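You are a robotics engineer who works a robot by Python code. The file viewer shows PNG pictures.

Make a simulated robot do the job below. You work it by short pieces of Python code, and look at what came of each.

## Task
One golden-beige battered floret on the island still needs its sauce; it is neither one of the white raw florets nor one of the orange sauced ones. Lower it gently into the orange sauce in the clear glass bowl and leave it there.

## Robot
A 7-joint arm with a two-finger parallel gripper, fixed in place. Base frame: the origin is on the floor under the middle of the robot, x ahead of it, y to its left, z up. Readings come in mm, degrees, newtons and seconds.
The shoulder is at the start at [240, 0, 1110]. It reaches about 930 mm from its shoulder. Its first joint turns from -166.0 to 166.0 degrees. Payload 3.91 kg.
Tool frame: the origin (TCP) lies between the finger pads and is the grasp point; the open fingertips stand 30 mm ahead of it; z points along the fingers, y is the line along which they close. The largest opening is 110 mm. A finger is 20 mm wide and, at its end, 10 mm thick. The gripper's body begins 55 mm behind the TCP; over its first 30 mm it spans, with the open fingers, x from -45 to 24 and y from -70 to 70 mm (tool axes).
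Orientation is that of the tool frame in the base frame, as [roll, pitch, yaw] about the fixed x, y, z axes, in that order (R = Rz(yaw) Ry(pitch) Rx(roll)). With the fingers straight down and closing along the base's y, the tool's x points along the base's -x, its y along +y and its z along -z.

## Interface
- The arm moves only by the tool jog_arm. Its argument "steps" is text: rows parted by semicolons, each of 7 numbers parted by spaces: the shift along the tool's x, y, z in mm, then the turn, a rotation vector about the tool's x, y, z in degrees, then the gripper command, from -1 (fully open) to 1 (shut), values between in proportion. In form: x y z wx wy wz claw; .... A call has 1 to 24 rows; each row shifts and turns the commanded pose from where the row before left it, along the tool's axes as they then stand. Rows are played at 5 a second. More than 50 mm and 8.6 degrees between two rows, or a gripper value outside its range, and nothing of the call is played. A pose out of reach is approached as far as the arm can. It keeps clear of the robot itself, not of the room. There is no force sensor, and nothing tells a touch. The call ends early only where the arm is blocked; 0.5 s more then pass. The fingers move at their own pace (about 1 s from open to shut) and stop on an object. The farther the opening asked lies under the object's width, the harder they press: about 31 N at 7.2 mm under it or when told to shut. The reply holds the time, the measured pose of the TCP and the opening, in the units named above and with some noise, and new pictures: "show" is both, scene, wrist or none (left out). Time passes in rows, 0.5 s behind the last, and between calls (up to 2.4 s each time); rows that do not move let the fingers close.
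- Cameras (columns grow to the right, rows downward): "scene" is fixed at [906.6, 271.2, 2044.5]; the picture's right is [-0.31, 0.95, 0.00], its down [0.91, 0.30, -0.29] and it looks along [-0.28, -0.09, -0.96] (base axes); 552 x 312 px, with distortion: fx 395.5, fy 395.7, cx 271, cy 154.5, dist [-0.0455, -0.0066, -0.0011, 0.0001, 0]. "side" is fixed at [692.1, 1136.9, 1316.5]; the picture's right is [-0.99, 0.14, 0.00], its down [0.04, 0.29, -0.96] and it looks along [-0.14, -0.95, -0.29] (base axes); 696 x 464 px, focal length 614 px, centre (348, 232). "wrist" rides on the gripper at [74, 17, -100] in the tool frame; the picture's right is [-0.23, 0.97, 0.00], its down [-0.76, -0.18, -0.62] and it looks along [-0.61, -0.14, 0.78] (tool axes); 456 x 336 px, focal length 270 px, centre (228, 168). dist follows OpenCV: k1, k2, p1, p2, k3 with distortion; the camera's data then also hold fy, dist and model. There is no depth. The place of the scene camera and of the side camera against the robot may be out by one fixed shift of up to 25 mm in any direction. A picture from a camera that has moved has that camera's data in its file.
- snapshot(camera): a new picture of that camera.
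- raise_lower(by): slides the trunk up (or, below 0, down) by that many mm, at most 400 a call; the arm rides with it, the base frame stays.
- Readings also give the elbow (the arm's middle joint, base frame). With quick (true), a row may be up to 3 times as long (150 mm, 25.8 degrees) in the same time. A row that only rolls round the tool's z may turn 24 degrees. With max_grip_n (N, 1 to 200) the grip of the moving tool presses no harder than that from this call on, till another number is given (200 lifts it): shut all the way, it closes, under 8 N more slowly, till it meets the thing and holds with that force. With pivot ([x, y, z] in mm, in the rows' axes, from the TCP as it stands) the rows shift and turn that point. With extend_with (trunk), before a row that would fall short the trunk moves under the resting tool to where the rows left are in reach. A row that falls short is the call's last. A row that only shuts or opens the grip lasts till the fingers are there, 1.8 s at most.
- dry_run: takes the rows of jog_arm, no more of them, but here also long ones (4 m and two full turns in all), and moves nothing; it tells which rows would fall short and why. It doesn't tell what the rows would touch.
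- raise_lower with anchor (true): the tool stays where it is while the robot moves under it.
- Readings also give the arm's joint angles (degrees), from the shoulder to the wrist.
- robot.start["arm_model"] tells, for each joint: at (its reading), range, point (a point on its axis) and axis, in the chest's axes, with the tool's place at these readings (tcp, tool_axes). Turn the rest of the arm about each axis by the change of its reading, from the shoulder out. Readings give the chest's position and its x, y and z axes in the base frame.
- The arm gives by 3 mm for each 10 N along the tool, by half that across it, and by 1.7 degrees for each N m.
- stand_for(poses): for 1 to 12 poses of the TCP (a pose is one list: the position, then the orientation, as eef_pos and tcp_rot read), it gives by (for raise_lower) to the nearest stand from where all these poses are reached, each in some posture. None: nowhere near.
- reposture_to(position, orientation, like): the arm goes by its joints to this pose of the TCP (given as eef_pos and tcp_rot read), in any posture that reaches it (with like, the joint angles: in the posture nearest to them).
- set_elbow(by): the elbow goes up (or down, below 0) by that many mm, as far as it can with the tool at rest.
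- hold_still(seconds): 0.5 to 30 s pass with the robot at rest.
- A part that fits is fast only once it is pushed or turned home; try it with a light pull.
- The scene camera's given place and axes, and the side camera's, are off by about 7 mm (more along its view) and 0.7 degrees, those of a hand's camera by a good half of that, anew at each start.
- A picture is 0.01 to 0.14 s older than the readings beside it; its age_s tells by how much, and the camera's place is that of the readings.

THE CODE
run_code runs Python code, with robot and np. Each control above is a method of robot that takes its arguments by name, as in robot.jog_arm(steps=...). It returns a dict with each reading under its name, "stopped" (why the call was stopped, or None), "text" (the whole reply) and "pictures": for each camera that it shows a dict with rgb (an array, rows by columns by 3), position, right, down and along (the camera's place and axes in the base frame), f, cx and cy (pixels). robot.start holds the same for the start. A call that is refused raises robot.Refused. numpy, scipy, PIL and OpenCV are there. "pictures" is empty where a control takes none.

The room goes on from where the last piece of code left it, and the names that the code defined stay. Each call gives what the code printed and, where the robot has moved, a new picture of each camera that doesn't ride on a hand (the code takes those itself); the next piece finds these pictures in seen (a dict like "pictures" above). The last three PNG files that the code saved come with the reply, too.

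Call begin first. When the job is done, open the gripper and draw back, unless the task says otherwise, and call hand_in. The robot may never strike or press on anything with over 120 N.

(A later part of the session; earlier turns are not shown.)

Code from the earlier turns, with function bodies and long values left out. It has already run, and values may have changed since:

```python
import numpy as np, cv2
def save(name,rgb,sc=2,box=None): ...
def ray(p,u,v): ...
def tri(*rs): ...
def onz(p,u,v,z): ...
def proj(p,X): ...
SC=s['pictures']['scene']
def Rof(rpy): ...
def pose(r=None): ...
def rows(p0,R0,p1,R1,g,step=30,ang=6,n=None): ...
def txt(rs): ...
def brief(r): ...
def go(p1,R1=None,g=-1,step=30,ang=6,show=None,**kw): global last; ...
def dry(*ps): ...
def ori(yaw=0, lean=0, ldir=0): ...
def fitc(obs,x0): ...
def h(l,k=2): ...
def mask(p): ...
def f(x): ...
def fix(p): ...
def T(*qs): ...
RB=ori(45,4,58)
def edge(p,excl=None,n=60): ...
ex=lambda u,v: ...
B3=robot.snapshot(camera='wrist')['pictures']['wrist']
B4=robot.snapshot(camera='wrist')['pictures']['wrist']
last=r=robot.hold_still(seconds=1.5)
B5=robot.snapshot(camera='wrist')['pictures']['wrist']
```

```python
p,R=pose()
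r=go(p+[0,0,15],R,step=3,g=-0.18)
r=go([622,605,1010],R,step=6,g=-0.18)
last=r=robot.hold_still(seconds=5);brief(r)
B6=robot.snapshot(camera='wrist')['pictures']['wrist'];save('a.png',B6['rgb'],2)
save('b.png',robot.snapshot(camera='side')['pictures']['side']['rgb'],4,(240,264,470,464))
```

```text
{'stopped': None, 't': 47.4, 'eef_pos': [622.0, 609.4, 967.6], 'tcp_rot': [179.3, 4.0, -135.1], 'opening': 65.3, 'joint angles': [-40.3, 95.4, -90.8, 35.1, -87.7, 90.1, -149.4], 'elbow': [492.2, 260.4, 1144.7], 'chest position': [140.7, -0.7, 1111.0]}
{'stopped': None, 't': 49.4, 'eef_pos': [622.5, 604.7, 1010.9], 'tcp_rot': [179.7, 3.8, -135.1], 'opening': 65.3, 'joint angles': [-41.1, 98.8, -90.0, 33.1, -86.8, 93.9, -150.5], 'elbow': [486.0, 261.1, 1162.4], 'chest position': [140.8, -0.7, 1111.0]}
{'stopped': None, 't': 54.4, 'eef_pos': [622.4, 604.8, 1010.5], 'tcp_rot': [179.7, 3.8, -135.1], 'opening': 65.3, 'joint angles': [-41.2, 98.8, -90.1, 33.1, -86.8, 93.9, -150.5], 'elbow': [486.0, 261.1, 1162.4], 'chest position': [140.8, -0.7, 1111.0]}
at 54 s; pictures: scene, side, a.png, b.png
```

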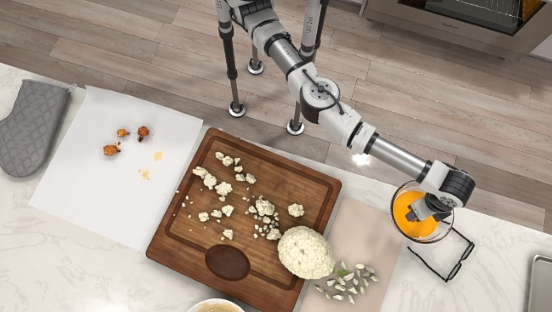

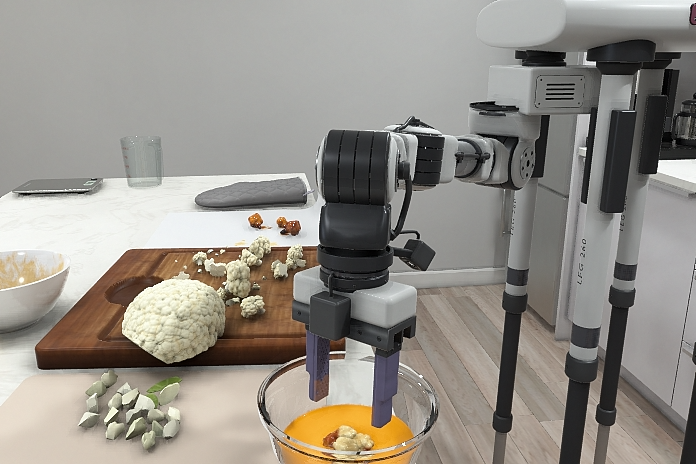

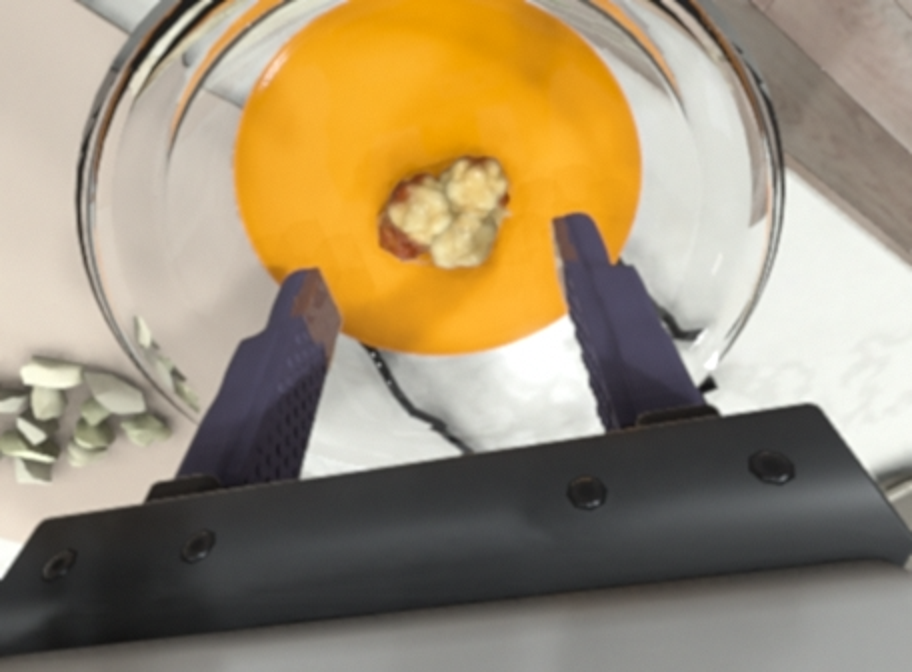

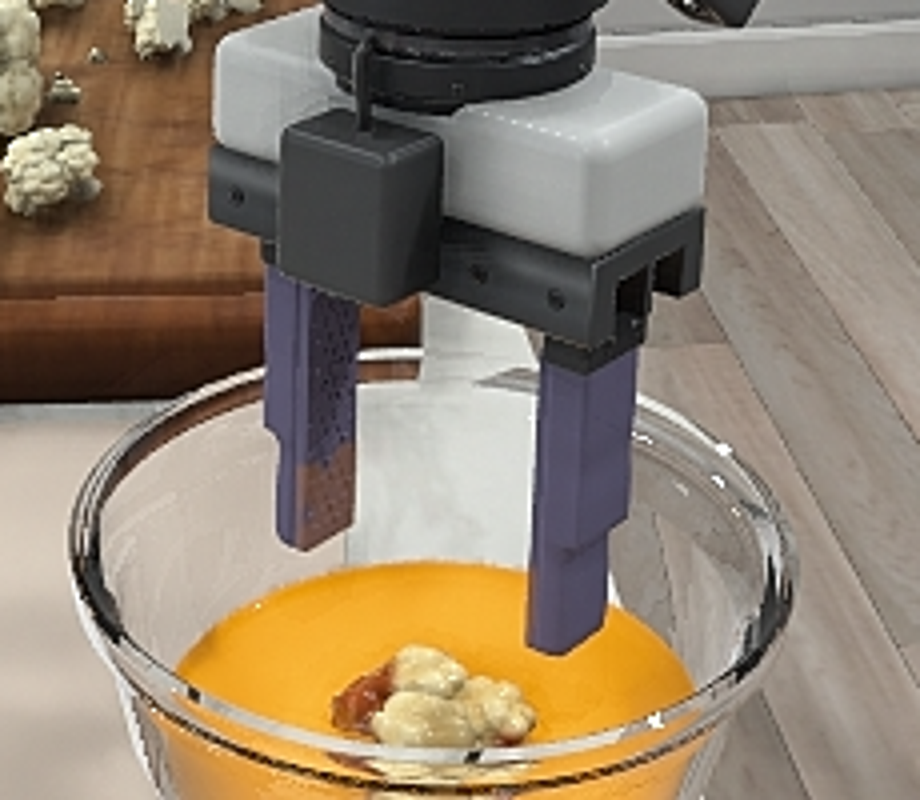

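```python
p,R=pose()
r=go([615,595,1085],R,step=12,g=-0.18)
r=go([540,540,1160],ori(30),step=20,ang=4,g=-1)
last=r=robot.hold_still(seconds=3);brief(r)
E=robot.snapshot(camera='scene')['pictures']['scene'];ES=robot.snapshot(camera='side')['pictures']['side']
EW=robot.snapshot(camera='wrist')['pictures']['wrist']
save('a.png',np.vstack([SC['rgb'],E['rgb']]),2)
save('b.png',EW['rgb'],2)
print(fitc([(fix(B6),edge(B6,ex)),(fix(EW),edge(EW,lambda u,v:v<110))],[620,610,935,64]))
```

```text
{'stopped': None, 't': 56.2, 'eef_pos': [616.0, 595.9, 1084.6], 'tcp_rot': [179.7, 3.8, -135.1], 'opening': 65.3, 'joint angles': [-42.3, 104.6, -88.6, 30.3, -85.2, 99.8, -151.8], 'elbow': [473.0, 260.0, 1203.2], 'chest position': [140.8, -0.7, 1111.0]}
{'stopped': None, 't': 58.1, 'eef_pos': [539.5, 539.3, 1160.5], 'tcp_rot': [179.9, -0.1, -150.0], 'opening': 109.9, 'joint angles': [-30.4, 111.2, -81.9, 56.8, -76.0, 107.8, -118.9], 'elbow': [511.9, 197.6, 1245.9], 'chest position': [140.8, -0.7, 1111.0]}
{'stopped': None, 't': 61.1, 'eef_pos': [539.7, 539.4, 1160.3], 'tcp_rot': [179.9, -0.2, -150.0], 'opening': 109.9, 'joint angles': [-30.4, 111.1, -81.9, 56.7, -75.9, 107.9, -119.1], 'elbow': [510.6, 196.9, 1244.7], 'chest position': [140.8, -0.7, 1111.0]}
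(array([622. , 604.9, 948.4,  62.5]), np.float64(0.7))
at 61 s; pictures: scene, side, a.png, b.png
```

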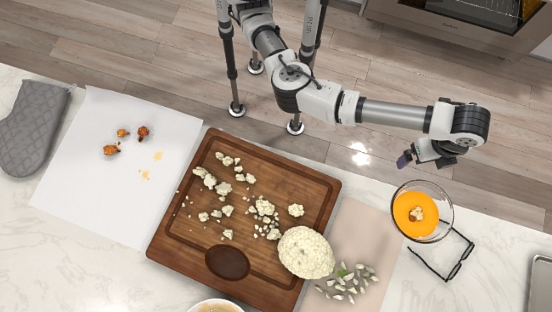

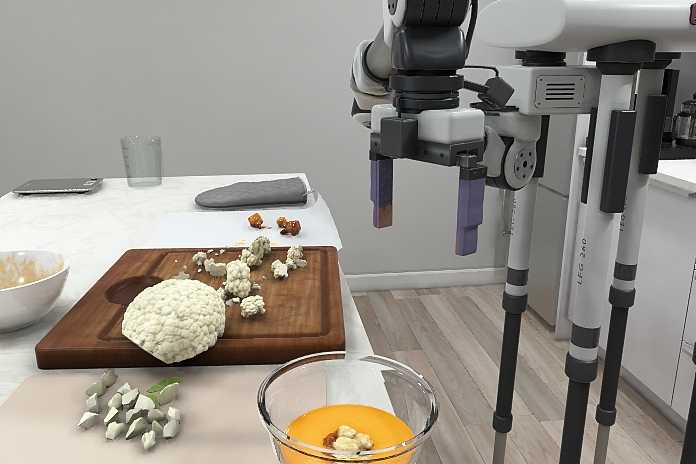

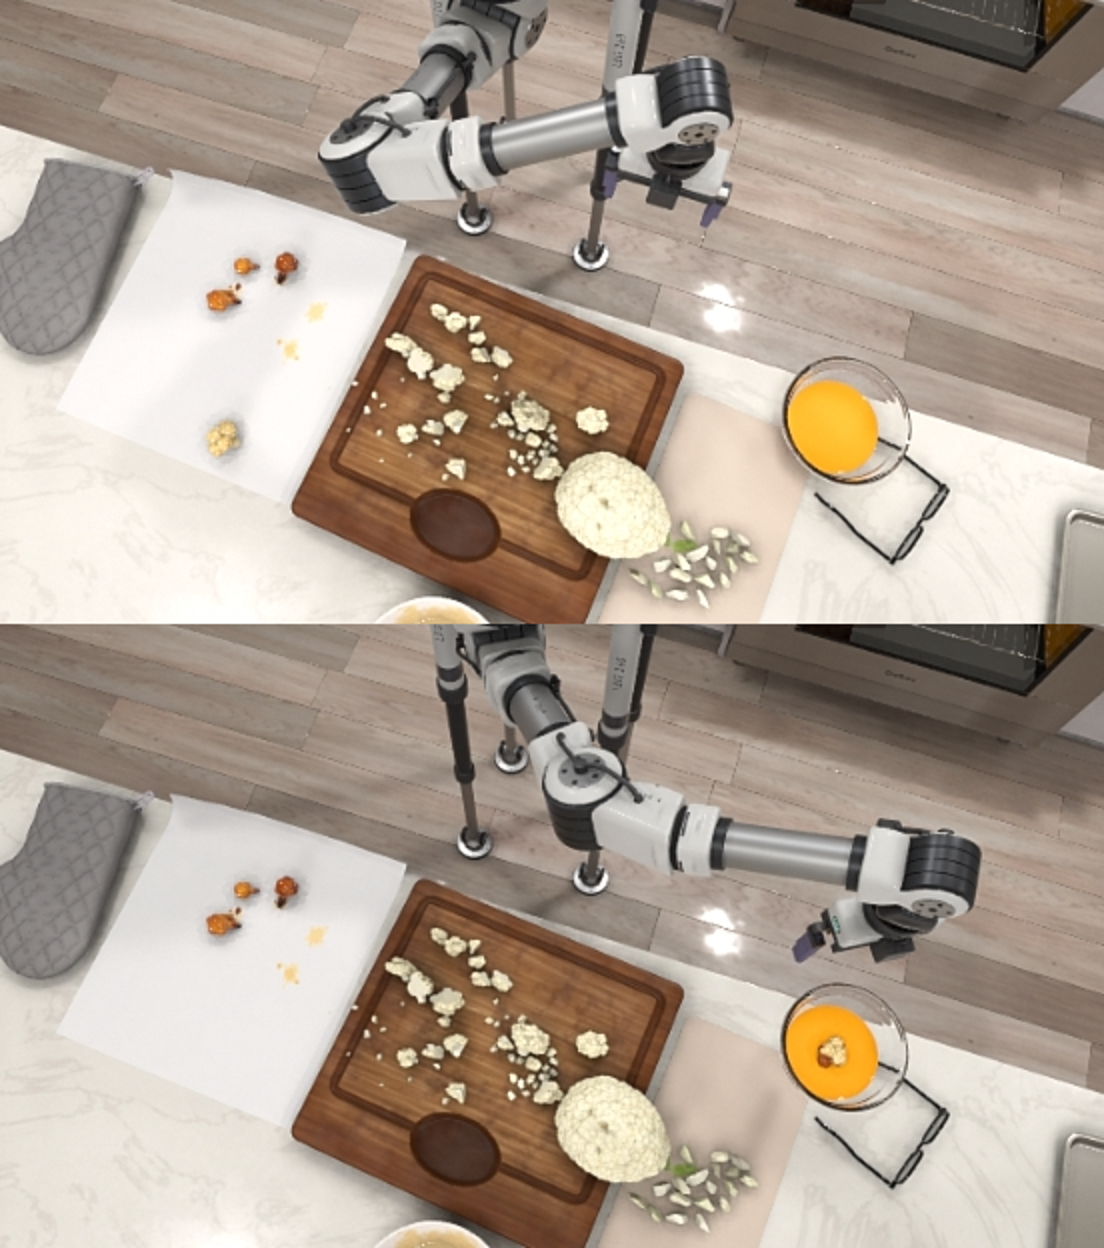

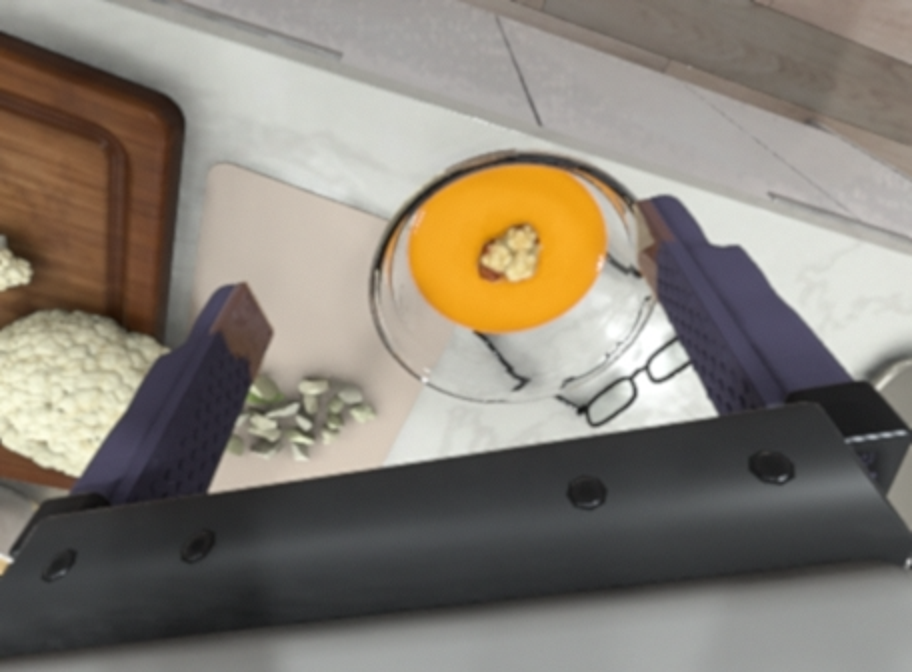

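Request:
hand_in()

```text
Handed in.
```

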